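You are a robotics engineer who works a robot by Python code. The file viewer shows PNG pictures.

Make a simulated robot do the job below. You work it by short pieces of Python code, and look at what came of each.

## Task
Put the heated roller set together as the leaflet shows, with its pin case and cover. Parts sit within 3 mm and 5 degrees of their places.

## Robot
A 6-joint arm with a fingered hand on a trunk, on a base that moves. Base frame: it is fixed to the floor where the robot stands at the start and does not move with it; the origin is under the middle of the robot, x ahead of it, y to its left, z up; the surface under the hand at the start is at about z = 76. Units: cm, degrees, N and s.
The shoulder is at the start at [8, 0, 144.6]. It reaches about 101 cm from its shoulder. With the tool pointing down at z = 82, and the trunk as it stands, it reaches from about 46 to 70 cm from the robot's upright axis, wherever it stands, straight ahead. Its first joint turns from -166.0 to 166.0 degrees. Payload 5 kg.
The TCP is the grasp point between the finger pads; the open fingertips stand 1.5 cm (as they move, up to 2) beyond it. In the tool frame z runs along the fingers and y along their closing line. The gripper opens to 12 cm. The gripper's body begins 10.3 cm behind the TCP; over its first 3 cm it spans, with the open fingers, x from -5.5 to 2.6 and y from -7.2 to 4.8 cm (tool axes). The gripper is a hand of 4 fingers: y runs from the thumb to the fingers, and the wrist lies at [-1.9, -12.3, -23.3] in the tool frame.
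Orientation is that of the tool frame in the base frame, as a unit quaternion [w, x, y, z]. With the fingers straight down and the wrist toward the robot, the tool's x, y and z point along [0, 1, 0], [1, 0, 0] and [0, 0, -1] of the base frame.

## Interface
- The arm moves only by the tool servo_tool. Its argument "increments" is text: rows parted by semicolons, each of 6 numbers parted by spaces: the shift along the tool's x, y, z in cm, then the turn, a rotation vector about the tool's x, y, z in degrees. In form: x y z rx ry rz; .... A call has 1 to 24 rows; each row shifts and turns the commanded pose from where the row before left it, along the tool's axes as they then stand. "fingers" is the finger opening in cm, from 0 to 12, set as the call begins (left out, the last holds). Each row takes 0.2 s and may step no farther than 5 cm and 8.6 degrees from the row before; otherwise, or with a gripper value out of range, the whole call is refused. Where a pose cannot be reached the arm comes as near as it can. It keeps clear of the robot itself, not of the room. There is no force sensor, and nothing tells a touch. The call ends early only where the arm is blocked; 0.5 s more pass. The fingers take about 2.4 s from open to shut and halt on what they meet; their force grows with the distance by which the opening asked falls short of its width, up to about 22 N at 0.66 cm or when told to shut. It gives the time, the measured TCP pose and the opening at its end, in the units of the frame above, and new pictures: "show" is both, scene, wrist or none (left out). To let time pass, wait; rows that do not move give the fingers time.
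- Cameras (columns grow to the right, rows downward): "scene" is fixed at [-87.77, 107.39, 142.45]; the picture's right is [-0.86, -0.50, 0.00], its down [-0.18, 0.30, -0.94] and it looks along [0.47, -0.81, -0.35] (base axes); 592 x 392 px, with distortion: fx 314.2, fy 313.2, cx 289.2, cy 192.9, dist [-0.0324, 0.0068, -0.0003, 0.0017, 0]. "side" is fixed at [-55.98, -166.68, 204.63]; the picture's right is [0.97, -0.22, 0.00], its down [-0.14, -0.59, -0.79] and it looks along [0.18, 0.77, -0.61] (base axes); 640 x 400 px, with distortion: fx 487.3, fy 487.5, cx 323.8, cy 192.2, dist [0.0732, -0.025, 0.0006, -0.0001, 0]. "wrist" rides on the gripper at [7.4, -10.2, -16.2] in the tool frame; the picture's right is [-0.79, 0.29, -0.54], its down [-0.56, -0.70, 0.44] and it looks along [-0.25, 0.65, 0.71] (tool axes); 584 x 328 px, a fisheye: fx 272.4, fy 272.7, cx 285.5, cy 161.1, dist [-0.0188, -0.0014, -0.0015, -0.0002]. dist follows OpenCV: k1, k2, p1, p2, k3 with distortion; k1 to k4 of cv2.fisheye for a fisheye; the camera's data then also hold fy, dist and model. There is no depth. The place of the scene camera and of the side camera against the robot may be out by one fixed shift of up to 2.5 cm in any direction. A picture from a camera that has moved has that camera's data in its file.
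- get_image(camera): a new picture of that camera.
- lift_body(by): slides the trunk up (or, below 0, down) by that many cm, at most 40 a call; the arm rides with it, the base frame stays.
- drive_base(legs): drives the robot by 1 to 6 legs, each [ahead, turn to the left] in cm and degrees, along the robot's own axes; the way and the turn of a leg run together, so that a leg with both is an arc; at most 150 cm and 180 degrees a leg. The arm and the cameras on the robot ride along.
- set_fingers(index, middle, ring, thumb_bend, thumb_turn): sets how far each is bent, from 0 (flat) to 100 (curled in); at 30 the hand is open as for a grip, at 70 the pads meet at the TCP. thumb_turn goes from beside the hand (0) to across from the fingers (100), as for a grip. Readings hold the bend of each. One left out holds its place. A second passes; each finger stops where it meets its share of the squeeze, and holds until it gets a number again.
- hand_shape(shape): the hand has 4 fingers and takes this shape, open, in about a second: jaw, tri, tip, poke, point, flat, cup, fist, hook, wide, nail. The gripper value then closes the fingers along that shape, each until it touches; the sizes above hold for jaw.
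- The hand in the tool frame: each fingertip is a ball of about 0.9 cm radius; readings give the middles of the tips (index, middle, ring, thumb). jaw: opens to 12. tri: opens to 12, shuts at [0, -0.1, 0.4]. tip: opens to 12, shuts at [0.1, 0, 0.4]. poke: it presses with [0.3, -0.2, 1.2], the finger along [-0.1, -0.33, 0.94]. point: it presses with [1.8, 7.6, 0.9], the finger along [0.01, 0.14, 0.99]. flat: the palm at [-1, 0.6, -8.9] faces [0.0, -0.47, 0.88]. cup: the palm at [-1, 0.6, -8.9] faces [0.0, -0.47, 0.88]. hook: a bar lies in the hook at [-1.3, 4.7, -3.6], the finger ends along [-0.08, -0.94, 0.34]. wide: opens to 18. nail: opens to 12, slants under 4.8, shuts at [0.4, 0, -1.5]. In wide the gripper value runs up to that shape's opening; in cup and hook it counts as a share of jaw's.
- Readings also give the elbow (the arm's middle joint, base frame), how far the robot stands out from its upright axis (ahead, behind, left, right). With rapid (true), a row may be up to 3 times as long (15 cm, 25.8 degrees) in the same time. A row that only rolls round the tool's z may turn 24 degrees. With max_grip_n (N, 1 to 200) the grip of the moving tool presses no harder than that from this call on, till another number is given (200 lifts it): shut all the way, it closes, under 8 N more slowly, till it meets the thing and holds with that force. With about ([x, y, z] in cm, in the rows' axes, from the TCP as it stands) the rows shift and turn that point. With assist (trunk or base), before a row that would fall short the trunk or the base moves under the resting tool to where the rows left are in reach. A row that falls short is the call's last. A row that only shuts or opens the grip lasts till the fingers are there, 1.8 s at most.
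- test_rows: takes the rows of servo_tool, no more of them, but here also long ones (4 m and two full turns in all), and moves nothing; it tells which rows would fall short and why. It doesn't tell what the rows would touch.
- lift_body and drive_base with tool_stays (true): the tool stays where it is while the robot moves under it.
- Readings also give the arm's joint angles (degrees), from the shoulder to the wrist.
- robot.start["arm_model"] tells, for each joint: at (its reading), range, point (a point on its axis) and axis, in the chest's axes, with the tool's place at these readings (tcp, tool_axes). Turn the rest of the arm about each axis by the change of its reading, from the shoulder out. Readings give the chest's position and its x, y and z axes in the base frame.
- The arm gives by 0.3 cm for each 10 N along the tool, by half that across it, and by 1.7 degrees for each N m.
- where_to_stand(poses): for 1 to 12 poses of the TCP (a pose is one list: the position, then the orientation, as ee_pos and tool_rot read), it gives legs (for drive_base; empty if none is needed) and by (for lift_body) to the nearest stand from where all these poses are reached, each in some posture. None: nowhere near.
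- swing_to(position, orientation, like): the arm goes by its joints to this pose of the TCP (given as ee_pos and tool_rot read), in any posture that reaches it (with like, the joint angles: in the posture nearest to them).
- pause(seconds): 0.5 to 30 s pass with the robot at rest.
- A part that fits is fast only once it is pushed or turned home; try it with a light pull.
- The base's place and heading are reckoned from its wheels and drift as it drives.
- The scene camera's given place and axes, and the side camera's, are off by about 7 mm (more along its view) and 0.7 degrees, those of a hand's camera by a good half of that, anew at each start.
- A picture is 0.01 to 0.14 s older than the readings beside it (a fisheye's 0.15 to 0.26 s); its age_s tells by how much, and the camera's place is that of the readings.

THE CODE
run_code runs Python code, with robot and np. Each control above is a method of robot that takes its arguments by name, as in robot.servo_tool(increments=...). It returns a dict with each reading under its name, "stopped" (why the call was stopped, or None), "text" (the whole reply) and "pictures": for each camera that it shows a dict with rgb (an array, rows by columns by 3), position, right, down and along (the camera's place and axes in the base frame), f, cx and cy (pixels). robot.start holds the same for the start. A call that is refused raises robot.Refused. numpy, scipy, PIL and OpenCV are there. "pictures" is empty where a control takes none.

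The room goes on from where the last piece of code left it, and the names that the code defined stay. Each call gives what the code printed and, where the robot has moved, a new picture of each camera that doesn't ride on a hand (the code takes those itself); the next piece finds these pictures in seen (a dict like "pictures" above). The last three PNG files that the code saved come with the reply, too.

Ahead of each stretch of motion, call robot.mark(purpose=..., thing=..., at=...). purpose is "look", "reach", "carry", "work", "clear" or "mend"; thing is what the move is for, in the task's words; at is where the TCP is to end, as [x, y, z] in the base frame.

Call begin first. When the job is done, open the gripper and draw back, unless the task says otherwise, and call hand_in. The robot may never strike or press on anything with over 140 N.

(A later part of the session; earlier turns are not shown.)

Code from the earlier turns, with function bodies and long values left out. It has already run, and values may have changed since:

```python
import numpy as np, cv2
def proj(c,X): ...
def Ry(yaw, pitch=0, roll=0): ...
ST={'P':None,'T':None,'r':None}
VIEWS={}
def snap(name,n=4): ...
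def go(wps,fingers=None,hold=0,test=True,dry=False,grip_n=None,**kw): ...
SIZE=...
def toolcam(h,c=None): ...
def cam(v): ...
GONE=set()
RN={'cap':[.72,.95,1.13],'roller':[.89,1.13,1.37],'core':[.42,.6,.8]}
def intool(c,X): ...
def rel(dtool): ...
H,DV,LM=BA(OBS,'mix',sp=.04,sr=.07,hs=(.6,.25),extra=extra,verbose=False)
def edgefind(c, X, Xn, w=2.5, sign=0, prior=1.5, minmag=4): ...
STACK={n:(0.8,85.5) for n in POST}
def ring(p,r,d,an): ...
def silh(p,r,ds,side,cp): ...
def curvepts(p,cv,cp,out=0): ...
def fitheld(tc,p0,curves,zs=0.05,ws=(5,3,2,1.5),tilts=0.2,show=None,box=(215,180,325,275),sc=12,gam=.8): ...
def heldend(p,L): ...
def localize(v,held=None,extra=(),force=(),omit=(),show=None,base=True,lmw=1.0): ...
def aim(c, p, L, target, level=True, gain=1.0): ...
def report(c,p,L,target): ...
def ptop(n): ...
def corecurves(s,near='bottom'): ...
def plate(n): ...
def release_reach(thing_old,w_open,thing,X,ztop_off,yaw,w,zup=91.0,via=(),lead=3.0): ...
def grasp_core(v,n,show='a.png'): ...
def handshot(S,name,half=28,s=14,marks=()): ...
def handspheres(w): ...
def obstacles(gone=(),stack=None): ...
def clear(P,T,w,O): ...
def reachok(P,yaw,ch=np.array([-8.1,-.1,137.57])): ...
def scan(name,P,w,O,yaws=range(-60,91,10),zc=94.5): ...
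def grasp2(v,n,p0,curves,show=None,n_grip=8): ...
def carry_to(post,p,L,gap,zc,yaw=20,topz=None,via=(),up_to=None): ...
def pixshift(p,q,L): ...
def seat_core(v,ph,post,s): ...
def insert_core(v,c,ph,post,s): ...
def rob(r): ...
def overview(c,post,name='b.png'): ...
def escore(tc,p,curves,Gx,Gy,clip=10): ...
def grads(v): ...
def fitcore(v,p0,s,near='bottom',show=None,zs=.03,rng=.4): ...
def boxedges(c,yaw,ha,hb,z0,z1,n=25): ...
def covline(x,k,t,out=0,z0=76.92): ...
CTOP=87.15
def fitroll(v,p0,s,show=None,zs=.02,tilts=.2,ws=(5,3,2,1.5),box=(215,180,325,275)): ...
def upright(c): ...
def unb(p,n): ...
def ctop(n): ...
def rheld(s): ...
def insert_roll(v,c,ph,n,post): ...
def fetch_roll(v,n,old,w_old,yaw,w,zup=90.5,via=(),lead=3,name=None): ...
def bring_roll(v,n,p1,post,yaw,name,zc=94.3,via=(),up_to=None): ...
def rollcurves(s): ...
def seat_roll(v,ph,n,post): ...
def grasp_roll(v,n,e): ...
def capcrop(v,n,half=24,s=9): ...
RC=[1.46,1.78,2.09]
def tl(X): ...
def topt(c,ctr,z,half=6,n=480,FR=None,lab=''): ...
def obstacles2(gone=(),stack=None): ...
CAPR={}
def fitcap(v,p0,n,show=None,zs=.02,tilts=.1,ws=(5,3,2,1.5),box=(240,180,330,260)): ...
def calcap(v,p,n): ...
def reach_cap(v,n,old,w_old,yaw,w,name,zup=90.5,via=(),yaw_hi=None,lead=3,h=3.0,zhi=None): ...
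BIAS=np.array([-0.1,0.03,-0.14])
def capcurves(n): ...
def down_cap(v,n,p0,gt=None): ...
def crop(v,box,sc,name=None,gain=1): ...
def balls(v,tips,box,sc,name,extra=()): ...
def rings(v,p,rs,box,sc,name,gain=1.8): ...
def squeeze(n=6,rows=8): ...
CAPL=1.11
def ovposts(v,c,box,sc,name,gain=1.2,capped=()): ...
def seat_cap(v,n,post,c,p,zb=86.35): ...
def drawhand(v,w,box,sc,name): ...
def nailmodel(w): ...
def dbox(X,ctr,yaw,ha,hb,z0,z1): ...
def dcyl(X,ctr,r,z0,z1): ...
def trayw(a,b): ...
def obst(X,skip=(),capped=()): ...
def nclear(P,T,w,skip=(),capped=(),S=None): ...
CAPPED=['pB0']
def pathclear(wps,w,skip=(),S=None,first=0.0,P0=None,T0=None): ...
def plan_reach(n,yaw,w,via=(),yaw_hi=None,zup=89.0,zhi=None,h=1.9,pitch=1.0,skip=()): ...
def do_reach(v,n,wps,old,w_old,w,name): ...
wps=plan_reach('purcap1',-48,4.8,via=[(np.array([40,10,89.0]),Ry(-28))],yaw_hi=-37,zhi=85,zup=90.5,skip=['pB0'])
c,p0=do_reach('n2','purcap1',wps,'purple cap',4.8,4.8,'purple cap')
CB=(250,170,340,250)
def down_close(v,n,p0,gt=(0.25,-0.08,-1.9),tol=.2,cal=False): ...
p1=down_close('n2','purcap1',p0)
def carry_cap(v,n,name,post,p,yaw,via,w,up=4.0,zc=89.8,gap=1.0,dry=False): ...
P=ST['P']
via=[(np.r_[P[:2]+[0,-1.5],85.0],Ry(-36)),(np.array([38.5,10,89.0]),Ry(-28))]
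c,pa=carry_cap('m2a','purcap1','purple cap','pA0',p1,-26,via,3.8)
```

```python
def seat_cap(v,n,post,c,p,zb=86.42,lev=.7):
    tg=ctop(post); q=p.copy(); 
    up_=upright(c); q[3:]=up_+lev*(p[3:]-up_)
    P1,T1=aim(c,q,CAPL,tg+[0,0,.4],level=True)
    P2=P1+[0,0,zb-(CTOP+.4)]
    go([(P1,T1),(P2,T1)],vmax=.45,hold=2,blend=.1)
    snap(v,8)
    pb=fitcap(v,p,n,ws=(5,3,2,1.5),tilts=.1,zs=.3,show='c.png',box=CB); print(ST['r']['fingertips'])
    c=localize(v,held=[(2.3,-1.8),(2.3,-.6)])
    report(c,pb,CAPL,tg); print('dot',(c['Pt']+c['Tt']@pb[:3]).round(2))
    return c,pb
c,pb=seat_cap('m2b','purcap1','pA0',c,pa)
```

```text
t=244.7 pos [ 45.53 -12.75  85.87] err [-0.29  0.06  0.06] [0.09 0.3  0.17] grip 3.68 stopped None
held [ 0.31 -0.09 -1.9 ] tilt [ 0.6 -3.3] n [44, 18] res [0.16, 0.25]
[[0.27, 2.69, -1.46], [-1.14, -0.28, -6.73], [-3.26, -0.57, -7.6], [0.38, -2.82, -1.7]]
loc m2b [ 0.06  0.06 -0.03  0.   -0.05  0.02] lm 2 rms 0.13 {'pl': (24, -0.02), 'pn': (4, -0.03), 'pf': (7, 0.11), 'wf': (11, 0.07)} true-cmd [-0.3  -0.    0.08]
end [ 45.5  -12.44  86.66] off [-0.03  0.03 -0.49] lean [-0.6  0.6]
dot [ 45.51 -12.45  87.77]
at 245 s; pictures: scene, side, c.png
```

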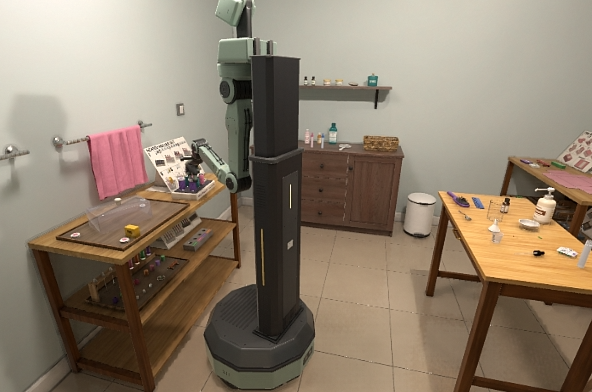

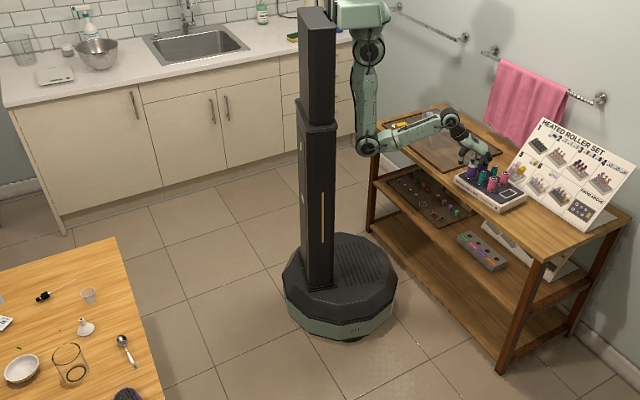

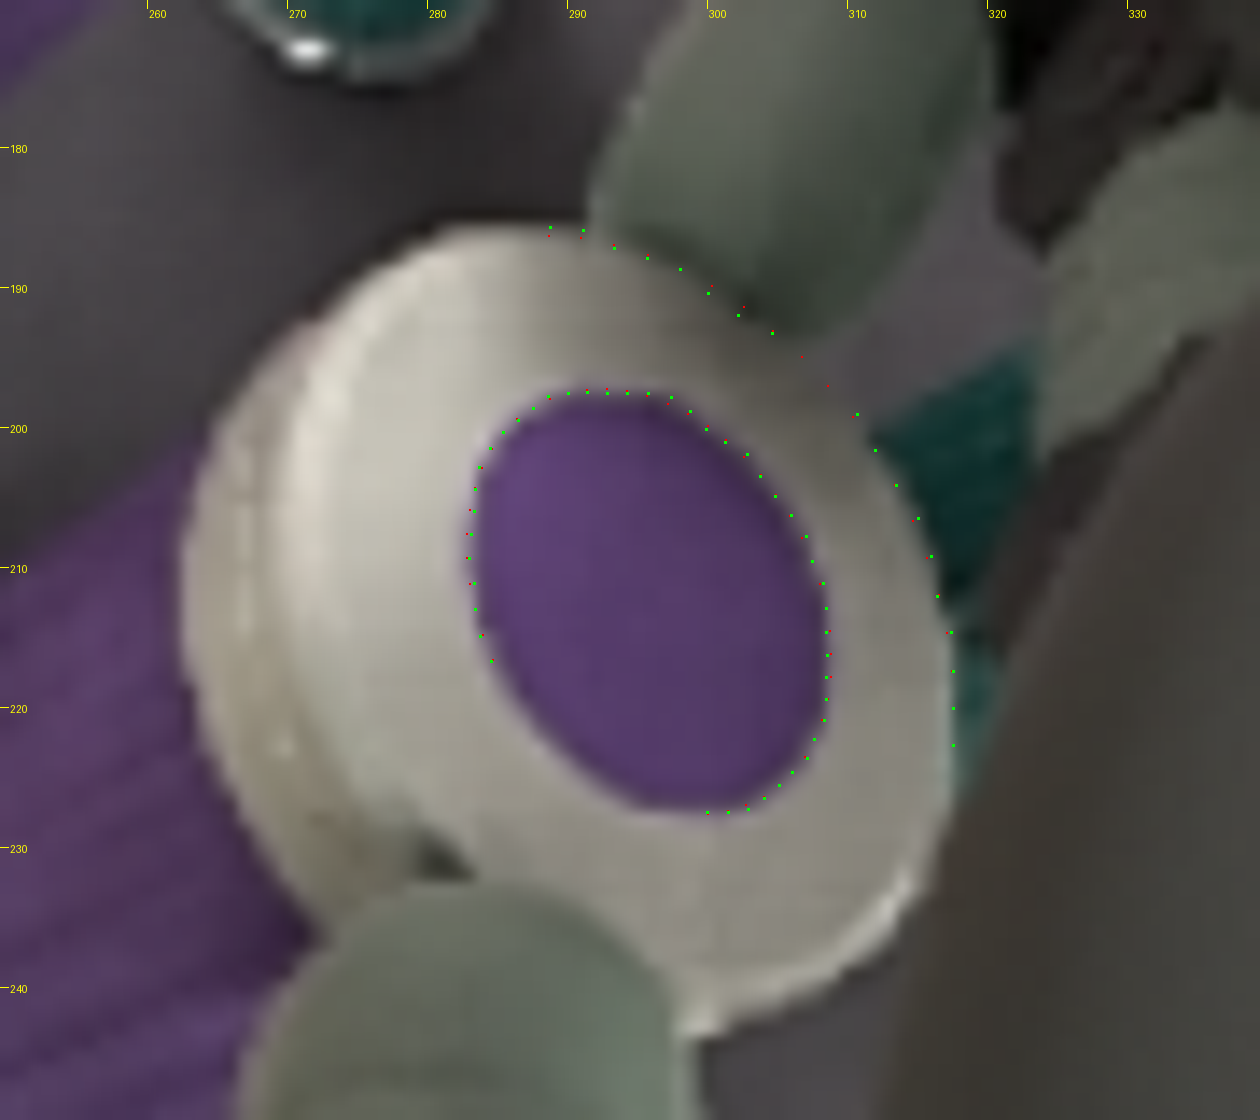

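```python
robot.mark(purpose='work',thing='purple cap',at=[float(x) for x in ST['Pm']-[0,0,.2]])
go([(ST['P']+[0,0,-.55],ST['T'])],vmax=.2,hold=2,grip_n=14,fingers=0)
snap('m2c',8)
pc=fitcap('m2c',pb,'purcap1',ws=(5,3,2,1.5),tilts=.1,zs=.3,show='c.png',box=CB); print(ST['r']['fingertips'])
c=localize('m2c',held=[(2.3,-1.8),(2.3,-.6)])
report(c,pc,CAPL,ctop('pA0')); print('dot',(c['Pt']+c['Tt']@pc[:3]).round(2))
def worldcap(v,c,post,n,z0=87.67,show=None,box=None,zs=.5,tilts=.003):
    e=intool(c,np.r_[ctop(post)[:2],z0]); 
    p=fitcap(v,np.r_[e,upright(c)],n,ws=(3,2,1.5),tilts=tilts,zs=zs,show=show,box=box or CB); return (c['Pt']+c['Tt']@p[:3]).round(2)
for v in ['m2a','m2b','m2c']:
    cc=cam(v); 
    for post in ['pB0','pA0'][:1 if v=='m2a' else 2]:
        # height from the bearing of the dot, with the axis known
        e=intool(cc,np.r_[ctop(post)[:2],87.67]); p=fitcap(v,np.r_[e,upright(cc)],'purcap1',ws=(3,2,1.5),tilts=.05,zs=.3)
        X=cc['Pt']+cc['Tt']@p[:3]; d=X-cc['position']; s=((ctop(post)[:2]-cc['position'][:2])@d[:2])/(d[:2]@d[:2])
        print(v,post,X.round(2),'on axis',(cc['position']+s*d).round(2))
```

```text
t=245.7 pos [ 45.59 -12.84  85.58] err [-0.23 -0.03  0.32] [ 0.17 -0.05  0.01] grip 3.64 stopped None
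held [ 0.35 -0.08 -2.09] tilt [ 0.5 -2.7] n [44, 18] res [0.14, 0.27]
[[0.43, 2.52, -1.61], [-1.13, -0.33, -6.91], [-3.35, -0.56, -7.77], [0.38, -2.82, -1.7]]
loc m2c [-0.1   0.07  0.   -0.08 -0.02  0.08] lm 2 rms 0.04 {'pl': (24, -0.01), 'pn': (4, 0.14), 'pf': (7, -0.06), 'wf': (11, -0.09)} true-cmd [-0.29 -0.03  0.42]
end [ 45.53 -12.44  86.65] off [ 0.01  0.03 -0.5 ] lean [0.2 0.2]
dot [ 45.53 -12.45  87.76]
held [ 5.29  4.7  -0.35] tilt [ 0.5 -0.3] n [44, 20] res [0.14, 0.12]
m2a pB0 [ 51.9  -10.22  87.74] on axis [ 51.93 -10.25  87.7 ]
held [ 5.09  4.75 -1.62] tilt [-0.4 -3.2] n [44, 20] res [0.12, 0.17]
m2b pB0 [ 51.96 -10.28  87.68] on axis [ 51.93 -10.26  87.71]
held [ 0.31 -0.08 -1.89] tilt [ 0.6 -3.2] n [44, 18] res [0.17, 0.26]
m2b pA0 [ 45.51 -12.46  87.77] on axis [ 45.52 -12.48  87.74]
held [ 5.15  4.73 -1.83] tilt [ 0.4 -2.4] n [44, 19] res [0.12, 0.14]
m2c pB0 [ 51.96 -10.24  87.71] on axis [ 51.94 -10.23  87.72]
held [ 0.35 -0.08 -2.1 ] tilt [ 0.5 -2.7] n [44, 18] res [0.14, 0.27]
m2c pA0 [ 45.52 -12.44  87.77] on axis [ 45.54 -12.47  87.74]
at 246 s; pictures: scene, side, c.png
```

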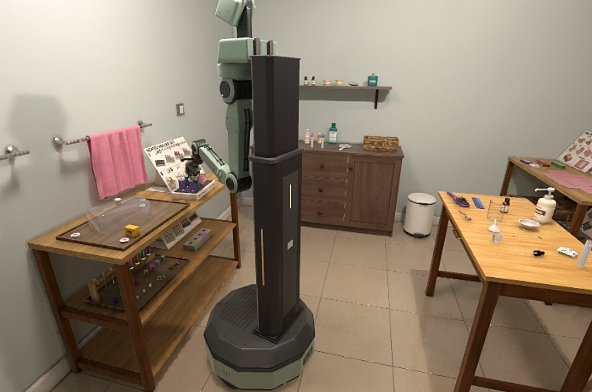

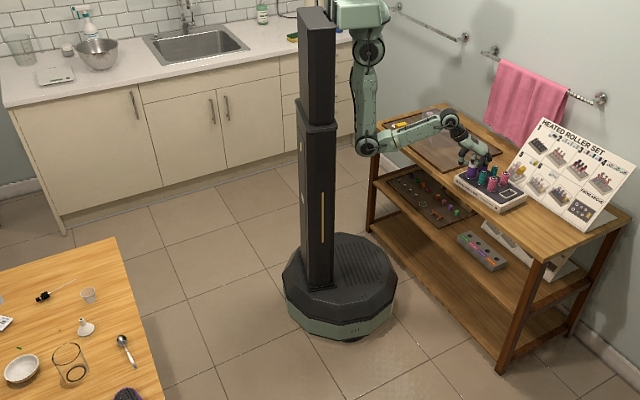

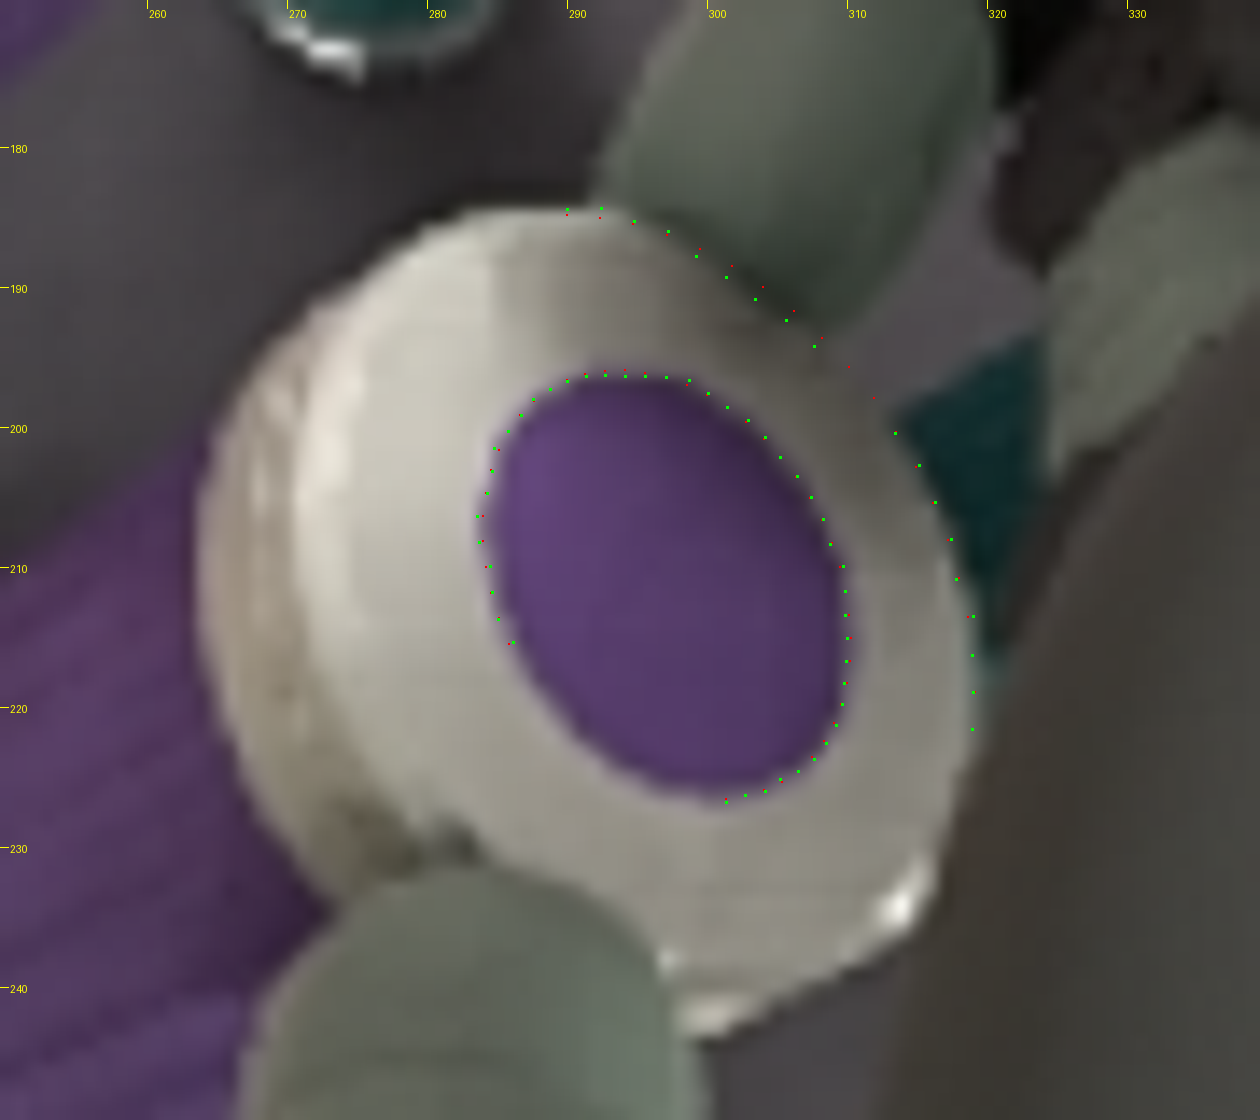

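```python
CAPPED=['pB0','pA0']; STACK['pA0']=(2.09,87.7)
wps=plan_reach('tealcap1',5,4.7,zup=90.8,zhi=86,skip=['pA0'],via=[(np.array([52,0,90.0]),Ry(-10))])
c,p0=do_reach('n3','tealcap1',wps,'purple cap',4.7,4.7,'teal cap')
```

```text
clear [(1.6, 'pB0'), (3.45, 'pB0'), (3.35, 'cover'), (2.83, 'cover')]
16 rows ok
t=247.2 pos [ 45.63 -12.86  85.03] err [-0.19 -0.05 -0.23] [0.15 0.2  0.01] grip 4.62 stopped None
  tips [[0.28, 3.2, -1.58], [-1.07, -0.35, -6.0], [-3.29, -0.91, -6.77], [0.24, -3.31, -1.73]] [65.0, 95.0, 96.0, 44.0, 100.0]
t=250.6 pos [57.59 12.73 78.03] err [-0.13 -0.07 -0.23] [-0.05  0.19 -0.06] grip 4.72 stopped None
loc n3a [-0.    0.04 -0.02 -0.05 -0.01 -0.03] lm 1 rms 0.01 {} true-cmd [-0.17 -0.08 -0.16]
held [0.38 0.01 0.07] tilt [ 0.1 -0.8] n [44, 20] res [0.14, 0.27]
map [ 0.38 -0.01  0.08] tcp [57.55 12.71 78.09] [[0.31, 3.33, -1.55], [-1.13, -0.45, -5.62], [-3.33, -0.94, -6.55], [0.24, -3.31, -1.73]]
at 251 s; pictures: scene, side, c.png
```

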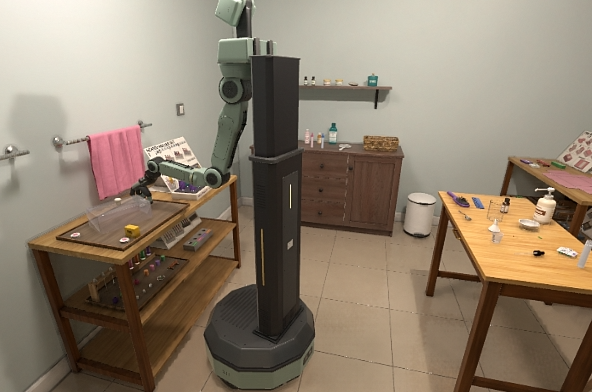

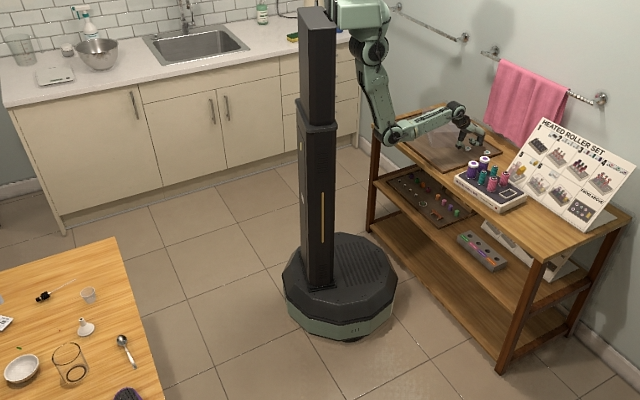

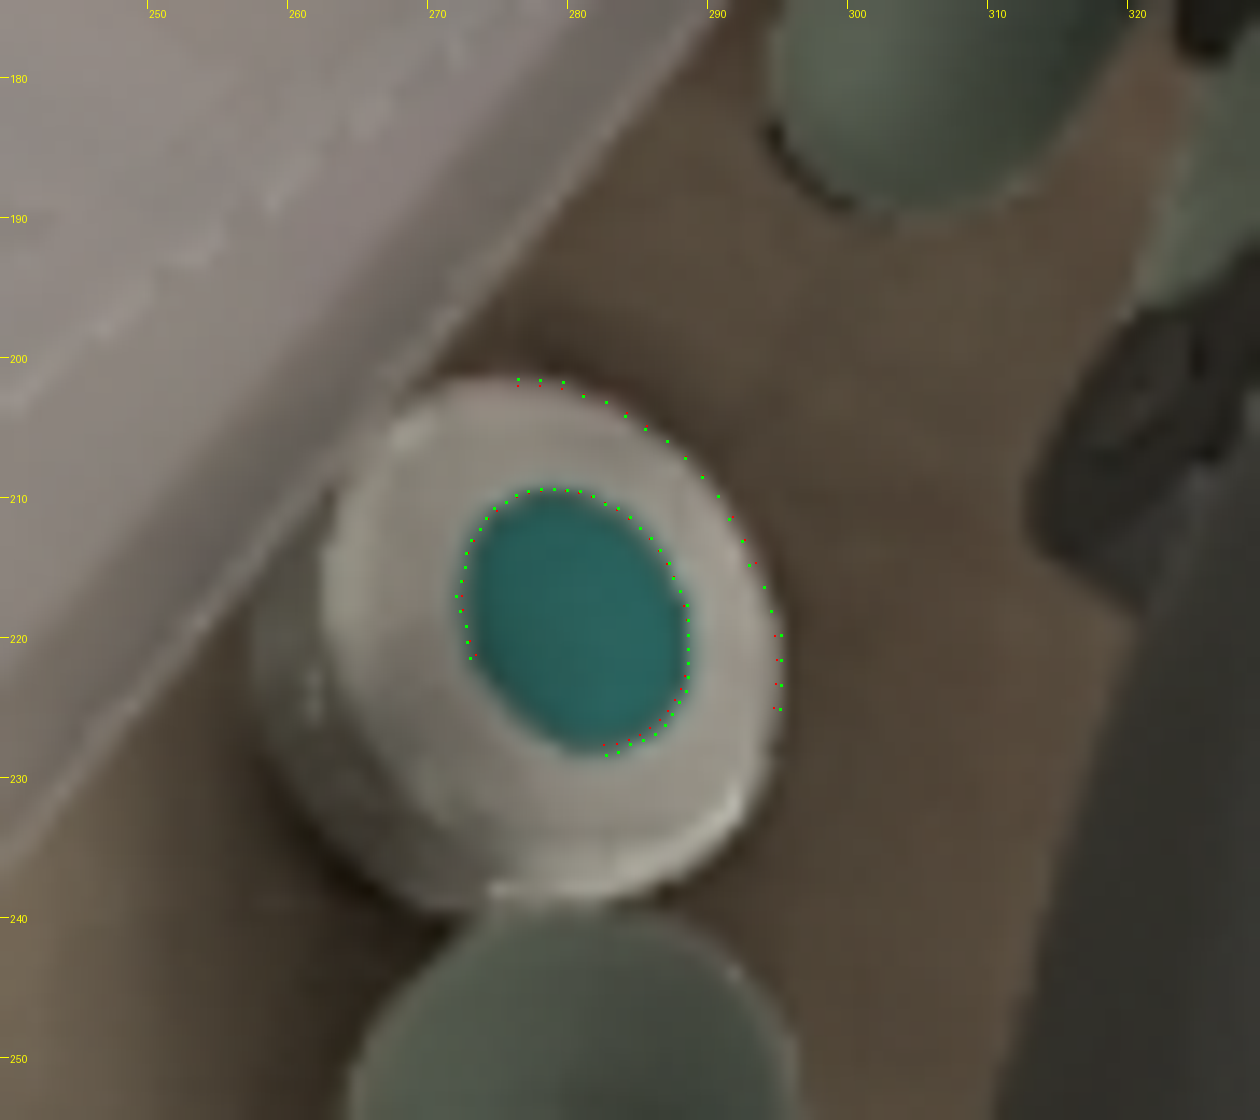

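```python
calcap('n3a',p0,'tealcap1'); p0=fitcap('n3a',p0,'tealcap1',ws=(2,1.5),tilts=.002,zs=.02); CAPR['tealcap2']=CAPR['tealcap1']
def down_close(v,n,p0,w=None,gt=(0.27,-0.06,-1.9),tol=.2):
    gt=np.array(gt); d=p0[:3]-gt
    go([(rel([d[0],d[1],.35*d[2]]),ST['T']),(rel(d),ST['T'])],fingers=w,vmax=.8,slow_end=(.3,.4),hold=1,blend=.3)
    snap(v+'b',6); p=fitcap(v+'b',np.r_[gt+[0,0,.1],p0[3:]],n,ws=(4,3,2,1.5),tilts=.003,zs=.1,show='c.png',box=CB); print(ST['r']['fingertips'])
    if np.abs(p[:2]-gt[:2]).max()>tol or p[2]>-1.66: print('CHECK'); return p
    squeeze(5,8); snap(v+'c',8)
    p=fitcap(v+'c',p,n,ws=(4,3,2,1.5),tilts=.1,zs=.3,show='c.png',box=CB); return p
p1=down_close('n3','tealcap1',p0,w=3.7)
```

```text
radii [0.733 1.338]
held [ 0.38 -0.    0.07] tilt [ 0.1 -0.7] n [44, 20] res [0.09, 0.22]
t=251.8 pos [57.6  12.79 76.26] err [-0.2  -0.12 -0.03] [-0.21  0.02 -0.06] grip 3.64 stopped None
held [ 0.3  -0.11 -1.85] tilt [ 0.1 -0.7] n [44, 20] res [0.11, 0.2]
[[0.33, 2.62, -1.44], [-1.07, -0.42, -5.48], [-3.27, -0.84, -6.59], [0.26, -2.89, -1.71]]
t=253.7 pos [57.58 12.78 76.28] err [0. 0. 0.] [0. 0. 0.] grip 2.37 stopped None
  tips [[0.43, 2.03, -1.43], [-1.13, -0.45, -6.67], [-3.29, -0.68, -7.49], [0.31, -2.22, -1.7]] [72.0, 99.0, 100.0, 48.0, 100.0]
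held [ 0.33 -0.16 -1.84] tilt [-0.3 -1.4] n [44, 20] res [0.14, 0.27]
at 254 s; pictures: scene, side, c.png
```

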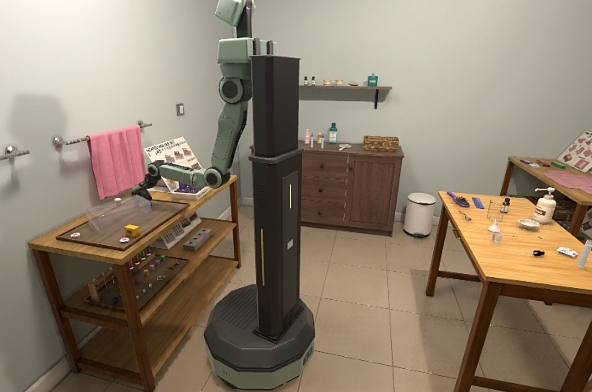

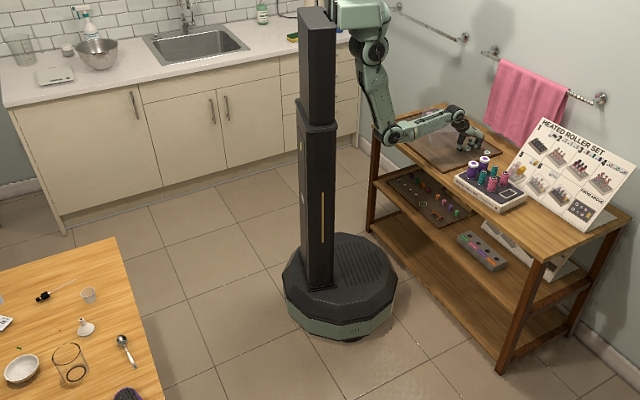

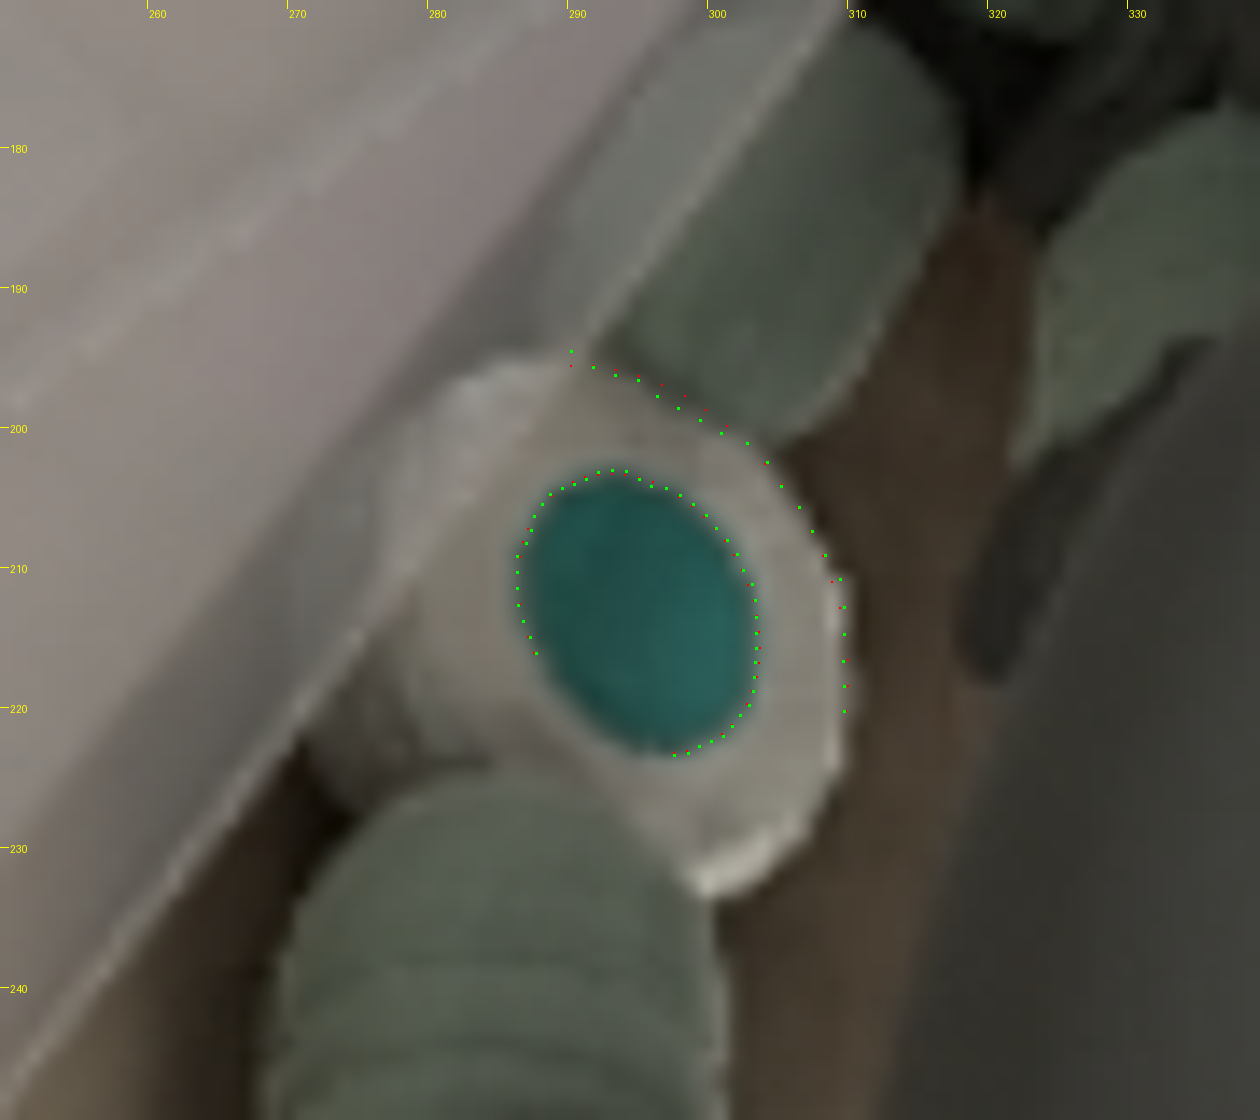

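```python
via=[(np.array([56.5,4,88.5]),Ry(0))]
c,pa=carry_cap('m3a','tealcap1','teal cap','pB1',p1,-8,via,2.4)
```

```text
clear [(2.09, 'cover'), (2.24, 'cover'), (2.34, 'pB0'), (0.99, 'pB1')]
16 rows ok
t=257.0 pos [ 53.99 -16.07  87.31] err [-0.16 -0.05 -0.15] [0.13 0.25 0.14] grip 2.29 stopped None
held [ 0.32 -0.12 -1.73] tilt [-0.4 -3.2] n [44, 19] res [0.14, 0.39]
[[0.43, 2.03, -1.43], [-1.11, -0.35, -6.63], [-3.25, -0.71, -7.55], [0.31, -2.22, -1.7]]
loc m3a [ 0.02  0.03  0.02 -0.05 -0.07  0.03] lm 1 rms 0.06 {'pl': (21, -0.01), 'pf': (10, -0.21), 'wf': (14, 0.09)} true-cmd [-0.19 -0.07 -0.13]
end [ 53.81 -15.76  87.95] off [-0.09 -0.12  0.8 ] lean [-3.   0.2]
at 257 s; pictures: scene, side, c.png, a.png
```

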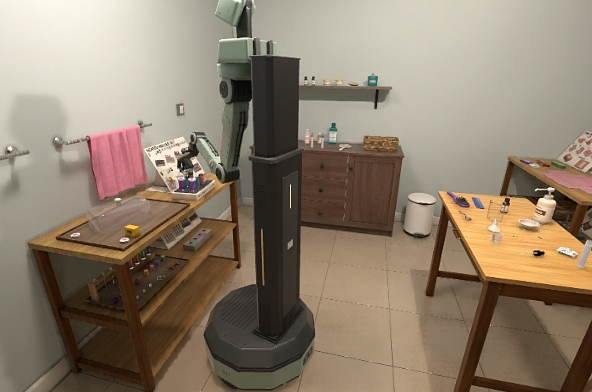

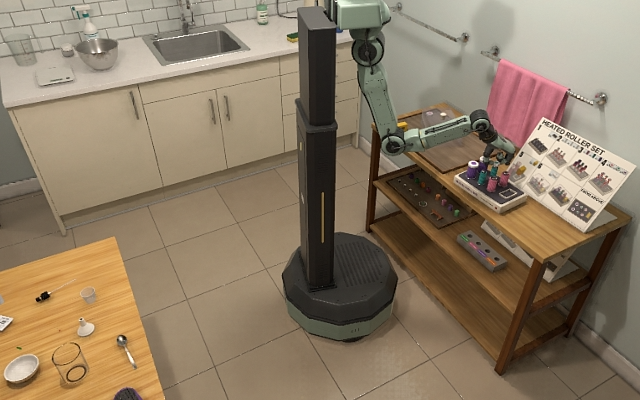

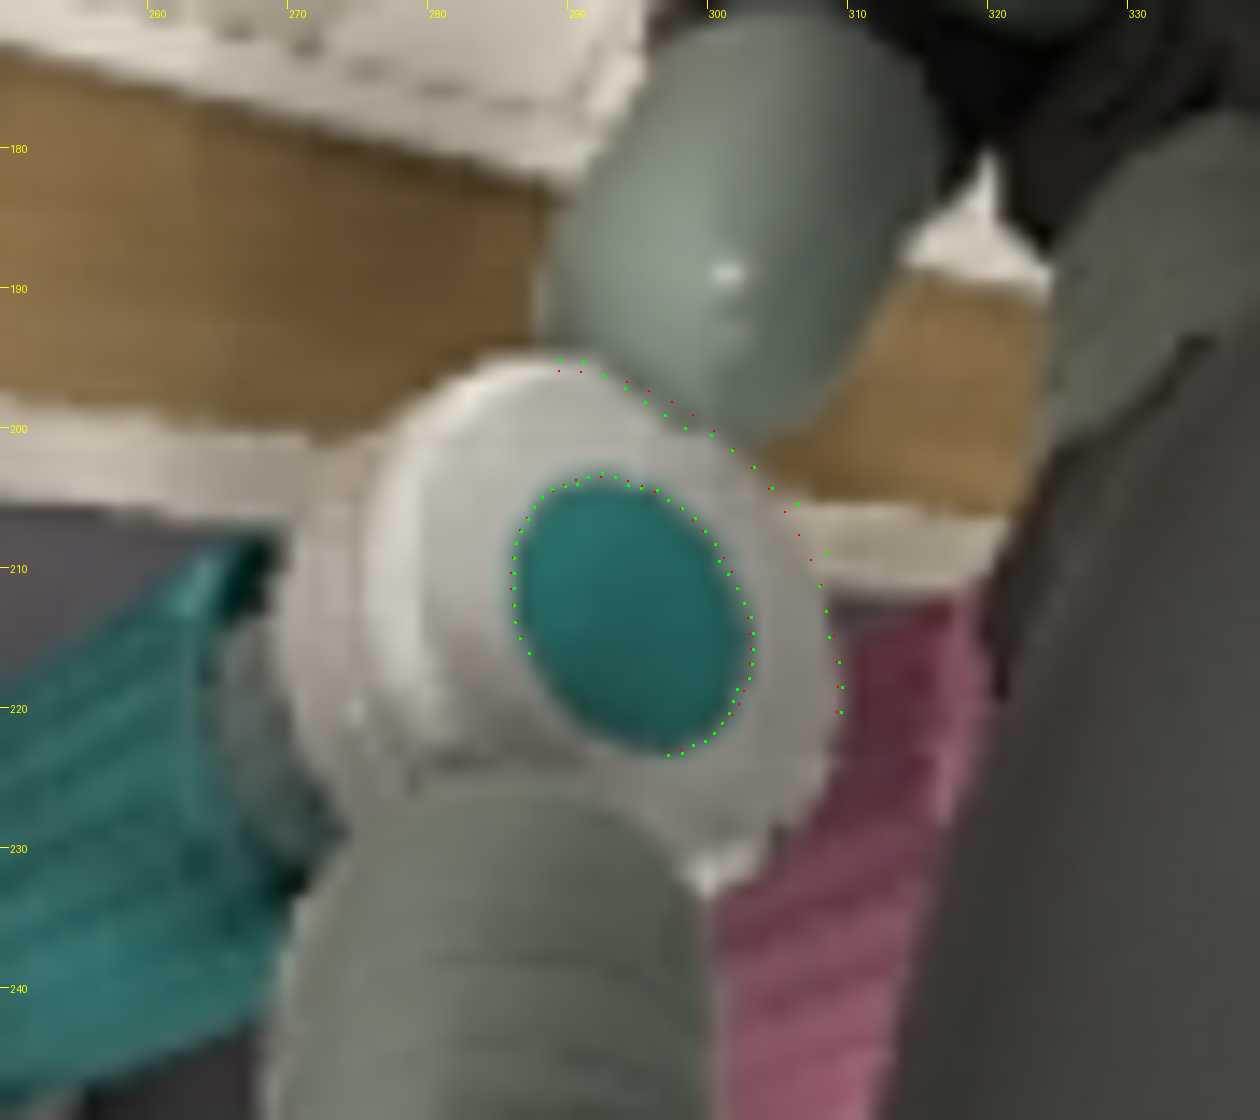

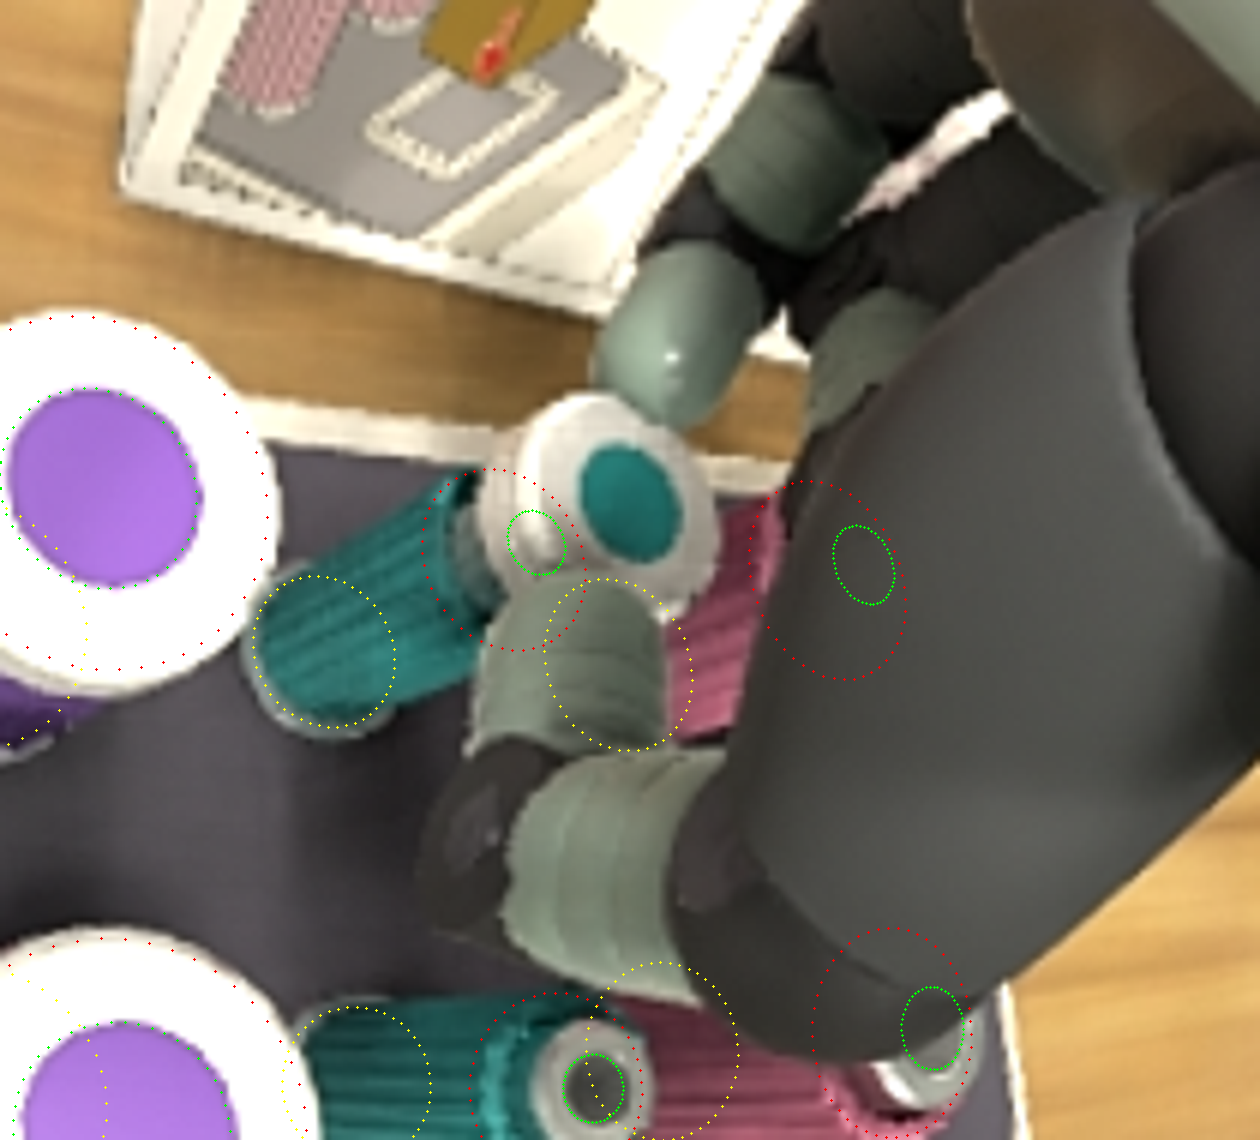

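```python
def capcurves(n):
    s=SIZE[n]; rd,ro=CAPR.get(n,(RN['cap'][s],RC[s]-.12)); a=-54
    return [dict(t='ring',r=rd,d=0,an=(a+5,a+290),sign=[(1,0,0),(0,1,0),(0,1,0)][s],n=44),
            dict(t='ring',r=ro,d=0.05,an=(a+90,a+118),sign=-1,n=6,w=.7),
            dict(t='ring',r=ro,d=0.05,an=(a+172,a+240),sign=-1,n=12,w=.7)]
def calcap(v,p,n):
    tc=toolcam(H,VIEWS[v]); out=[]
    for cv in capcurves(n):
        X0=curvepts(p,cv,tc['position']); X1=curvepts(p,cv,tc['position'],.1)
        U,N,b,ok,t=edgefind(tc,X0,X1,w=2,sign=cv['sign']); k=((proj(tc,X1)-proj(tc,X0))*N).sum(1)/.1
        out.append((cv['r']+(t/k))[ok])
    CAPR[n]=(np.median(out[0]),np.median(np.r_[out[1],out[2]])); print('radii',np.round(CAPR[n],3))
q=pa.copy(); q[2]=-1.82; q[3:]=[0,-.025]
pa=fitcap('m3a',q,'tealcap1',ws=(3,2,1.5),tilts=.04,zs=.06,show='c.png',box=CB)
report(c,pa,CAPL,ctop('pB1'))
```

```text
held [ 0.36 -0.18 -1.82] tilt [ 0.7 -1.9] n [44, 6, 11] res [0.12, 0.62, 0.37]
end [ 53.79 -15.69  88.04] off [-0.11 -0.05  0.89] lean [-1.5  1. ]
at 257 s; pictures: c.png
```

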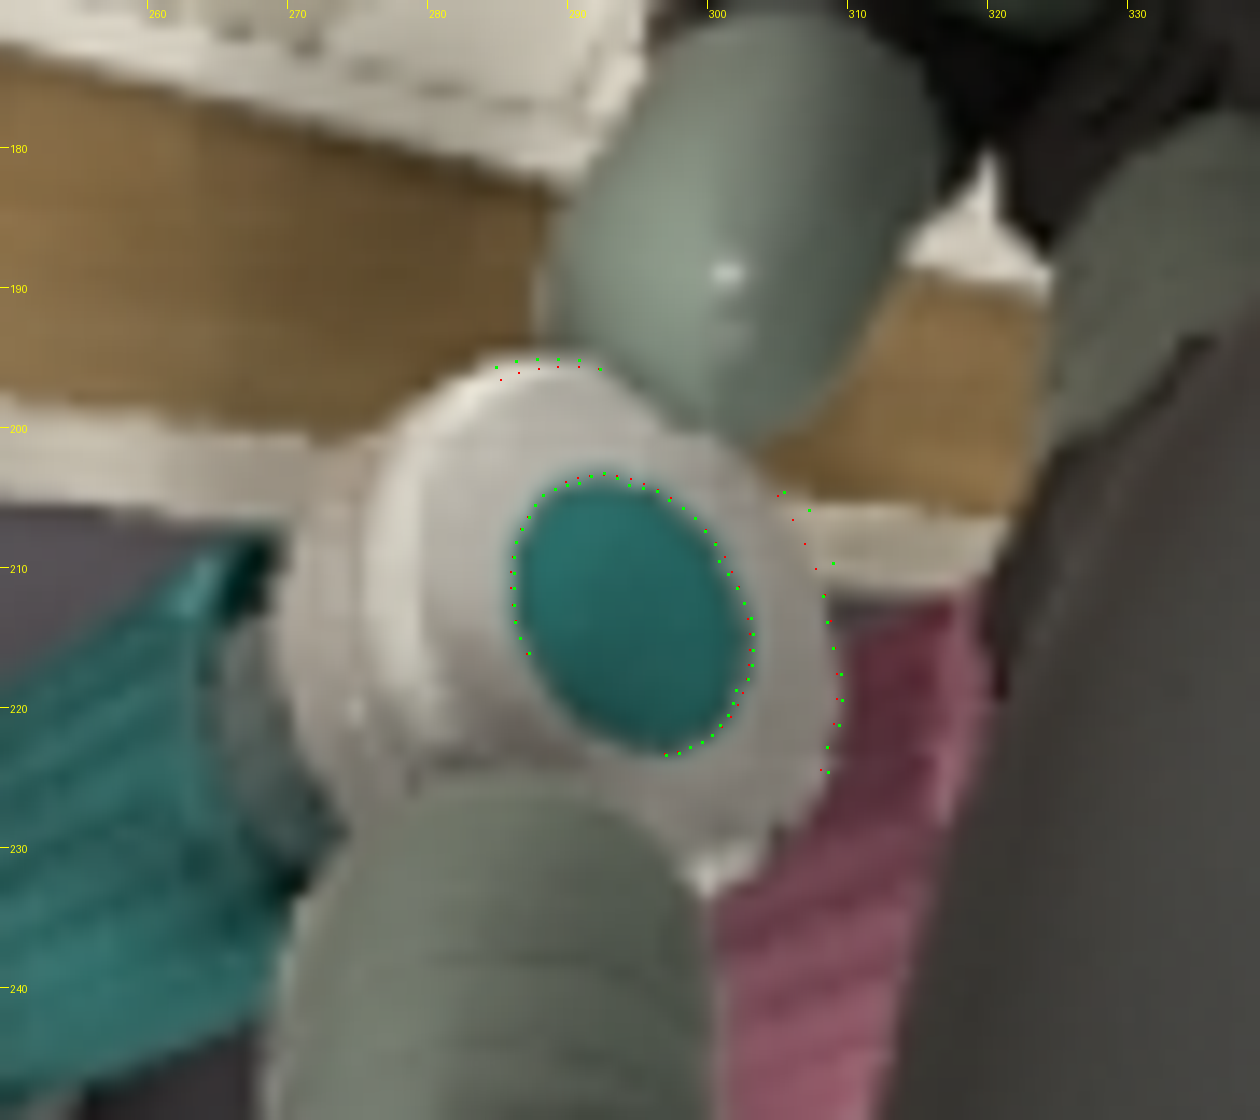

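```python
def seat_cap(v,n,post,c,p,zb=86.45,lev=.7):
    tg=ctop(post); q=p.copy(); 
    up_=upright(c); q[3:]=up_+lev*(p[3:]-up_)
    P1,T1=aim(c,q,CAPL,tg+[0,0,.4],level=True)
    P2=P1+[0,0,zb-(CTOP+.4)]
    go([(P1,T1),(P2,T1)],vmax=.45,hold=2,blend=.1)
    snap(v,8)
    pb=fitcap(v,p,n,ws=(5,3,2,1.5),tilts=.06,zs=.15,show='c.png',box=CB); print(ST['r']['fingertips'])
    cc=localize(v,held=[(2.3,-1.8),(2.3,-.6)])
    report(cc,pb,CAPL,tg); X=cc['Pt']+cc['Tt']@pb[:3]
    d=X-cc['position']; s=((tg[:2]-cc['position'][:2])@d[:2])/(d[:2]@d[:2]); print('dot',X.round(2),'on axis',(cc['position']+s*d).round(2),tg.round(2))
    return cc,pb
c,pb=seat_cap('m3b','tealcap1','pB1',c,pa)
```

```text
t=258.3 pos [ 54.11 -16.01  85.95] err [-0.15 -0.04  0.07] [0.21 0.28 0.29] grip 2.28 stopped None
held [ 0.41 -0.23 -1.92] tilt [ 0.5 -2.1] n [44, 6, 10] res [0.09, 0.4, 0.23]
[[0.43, 2.03, -1.43], [-1.11, -0.35, -6.63], [-3.36, -0.6, -7.54], [0.41, -2.3, -1.69]]
loc m3b [ 0.04  0.01  0.01 -0.08 -0.04  0.03] lm 1 rms 0.04 {'pl': (20, -0.05), 'pf': (8, 0.0), 'wf': (12, 0.11)} true-cmd [-0.21 -0.05  0.03]
end [ 53.83 -15.57  86.72] off [-0.07  0.08 -0.43] lean [-0.7  0.4]
dot [ 53.84 -15.57  87.83] on axis [ 53.91 -15.63  87.73] [ 53.9  -15.64  87.15]
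at 258 s; pictures: scene, side, c.png
```

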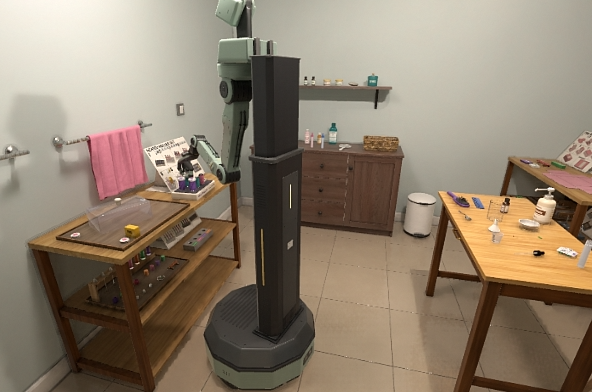

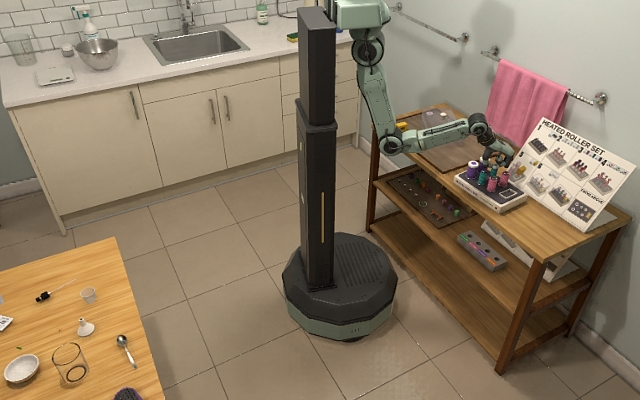

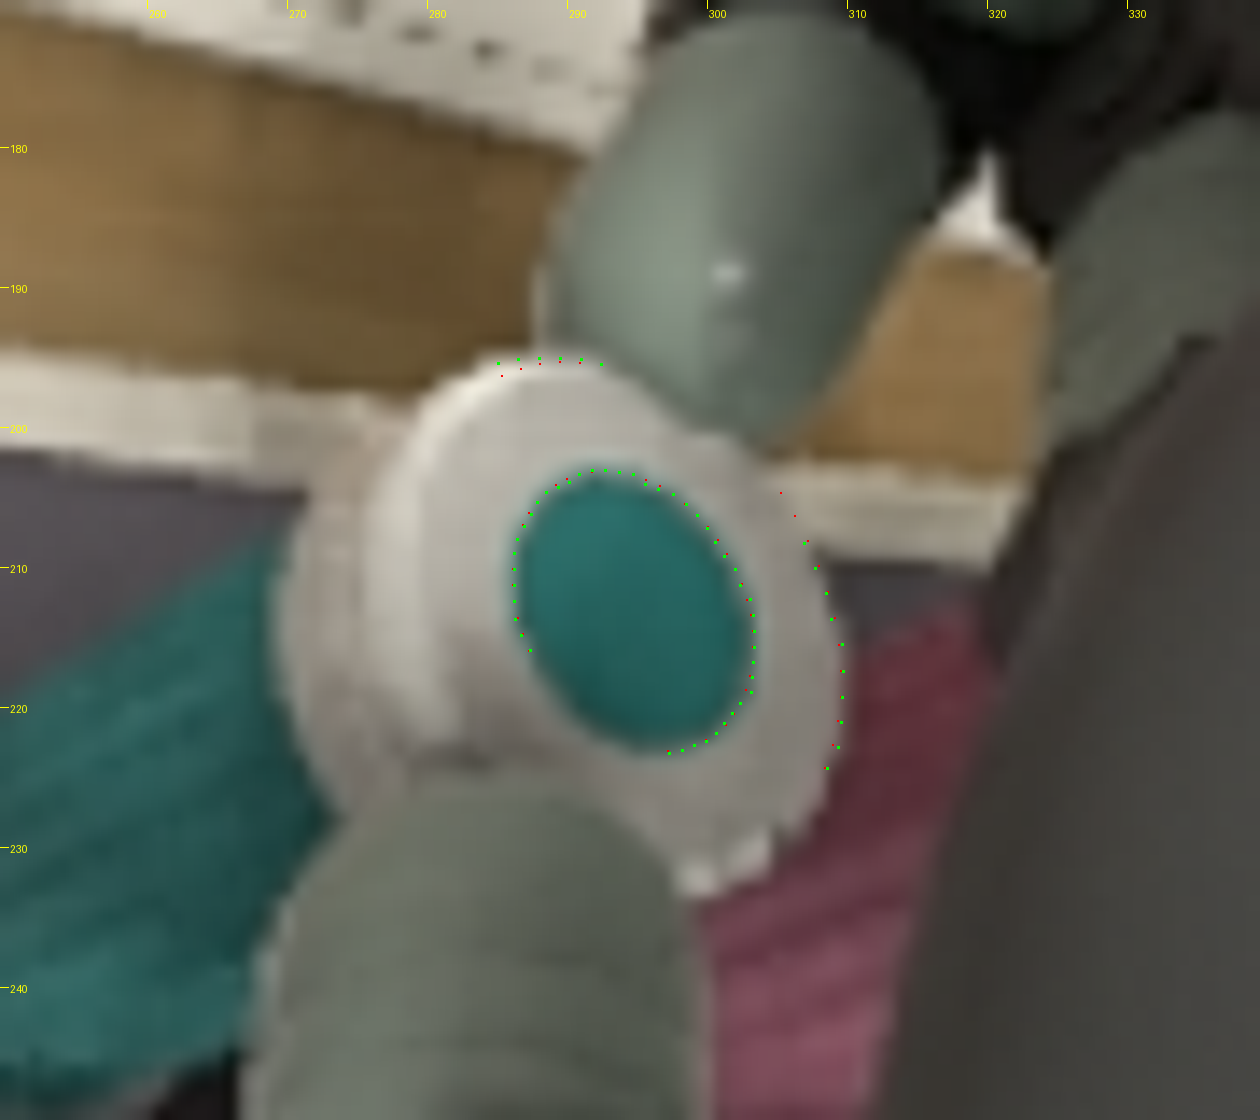

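```python
CAPPED.append('pB1'); STACK['pB1']=(1.46,87.7)
wps=plan_reach('tealcap2',14,3.6,zup=90.8,zhi=85,skip=['pB1'],via=[(np.array([60,-2,90.0]),Ry(4))])
c,p0=do_reach('n4','tealcap2',wps,'teal cap',3.6,3.6,'teal cap')
crop('n4a',(220,130,380,290),7,'a.png',gain=1.5)
```

```text
clear [(1.19, 'pA0'), (3.46, 'pB0'), (3.92, 'towel'), (2.13, 'rim_r')]
15 rows ok
t=259.8 pos [ 53.92 -16.    85.67] err [-0.34 -0.03 -0.21] [0.21 0.28 0.29] grip 3.7 stopped None
  tips [[0.31, 2.67, -1.51], [-1.16, -0.48, -5.61], [-3.34, -0.79, -6.6], [0.29, -2.9, -1.6]] [70.0, 93.0, 95.0, 48.0, 100.0]
t=263.0 pos [64.68  7.46 78.01] err [-0.25  0.04 -0.25] [ 0.23  0.46 -0.03] grip 3.64 stopped None
loc n4a [ 0.01 -0.02  0.01  0.02  0.02  0.01] lm 1 rms 0.01 {} true-cmd [-0.29  0.04 -0.28]
held [ 0.22  0.11 -0.04] tilt [-0.3 -0.6] n [44, 6, 12] res [0.14, 0.78, 0.23]
map [ 0.22  0.1  -0.04] tcp [64.64  7.46 77.97] [[0.31, 2.67, -1.51], [-1.16, -0.48, -5.61], [-3.34, -0.79, -6.6], [0.29, -2.9, -1.6]]
at 263 s; pictures: scene, side, c.png, a.png
```

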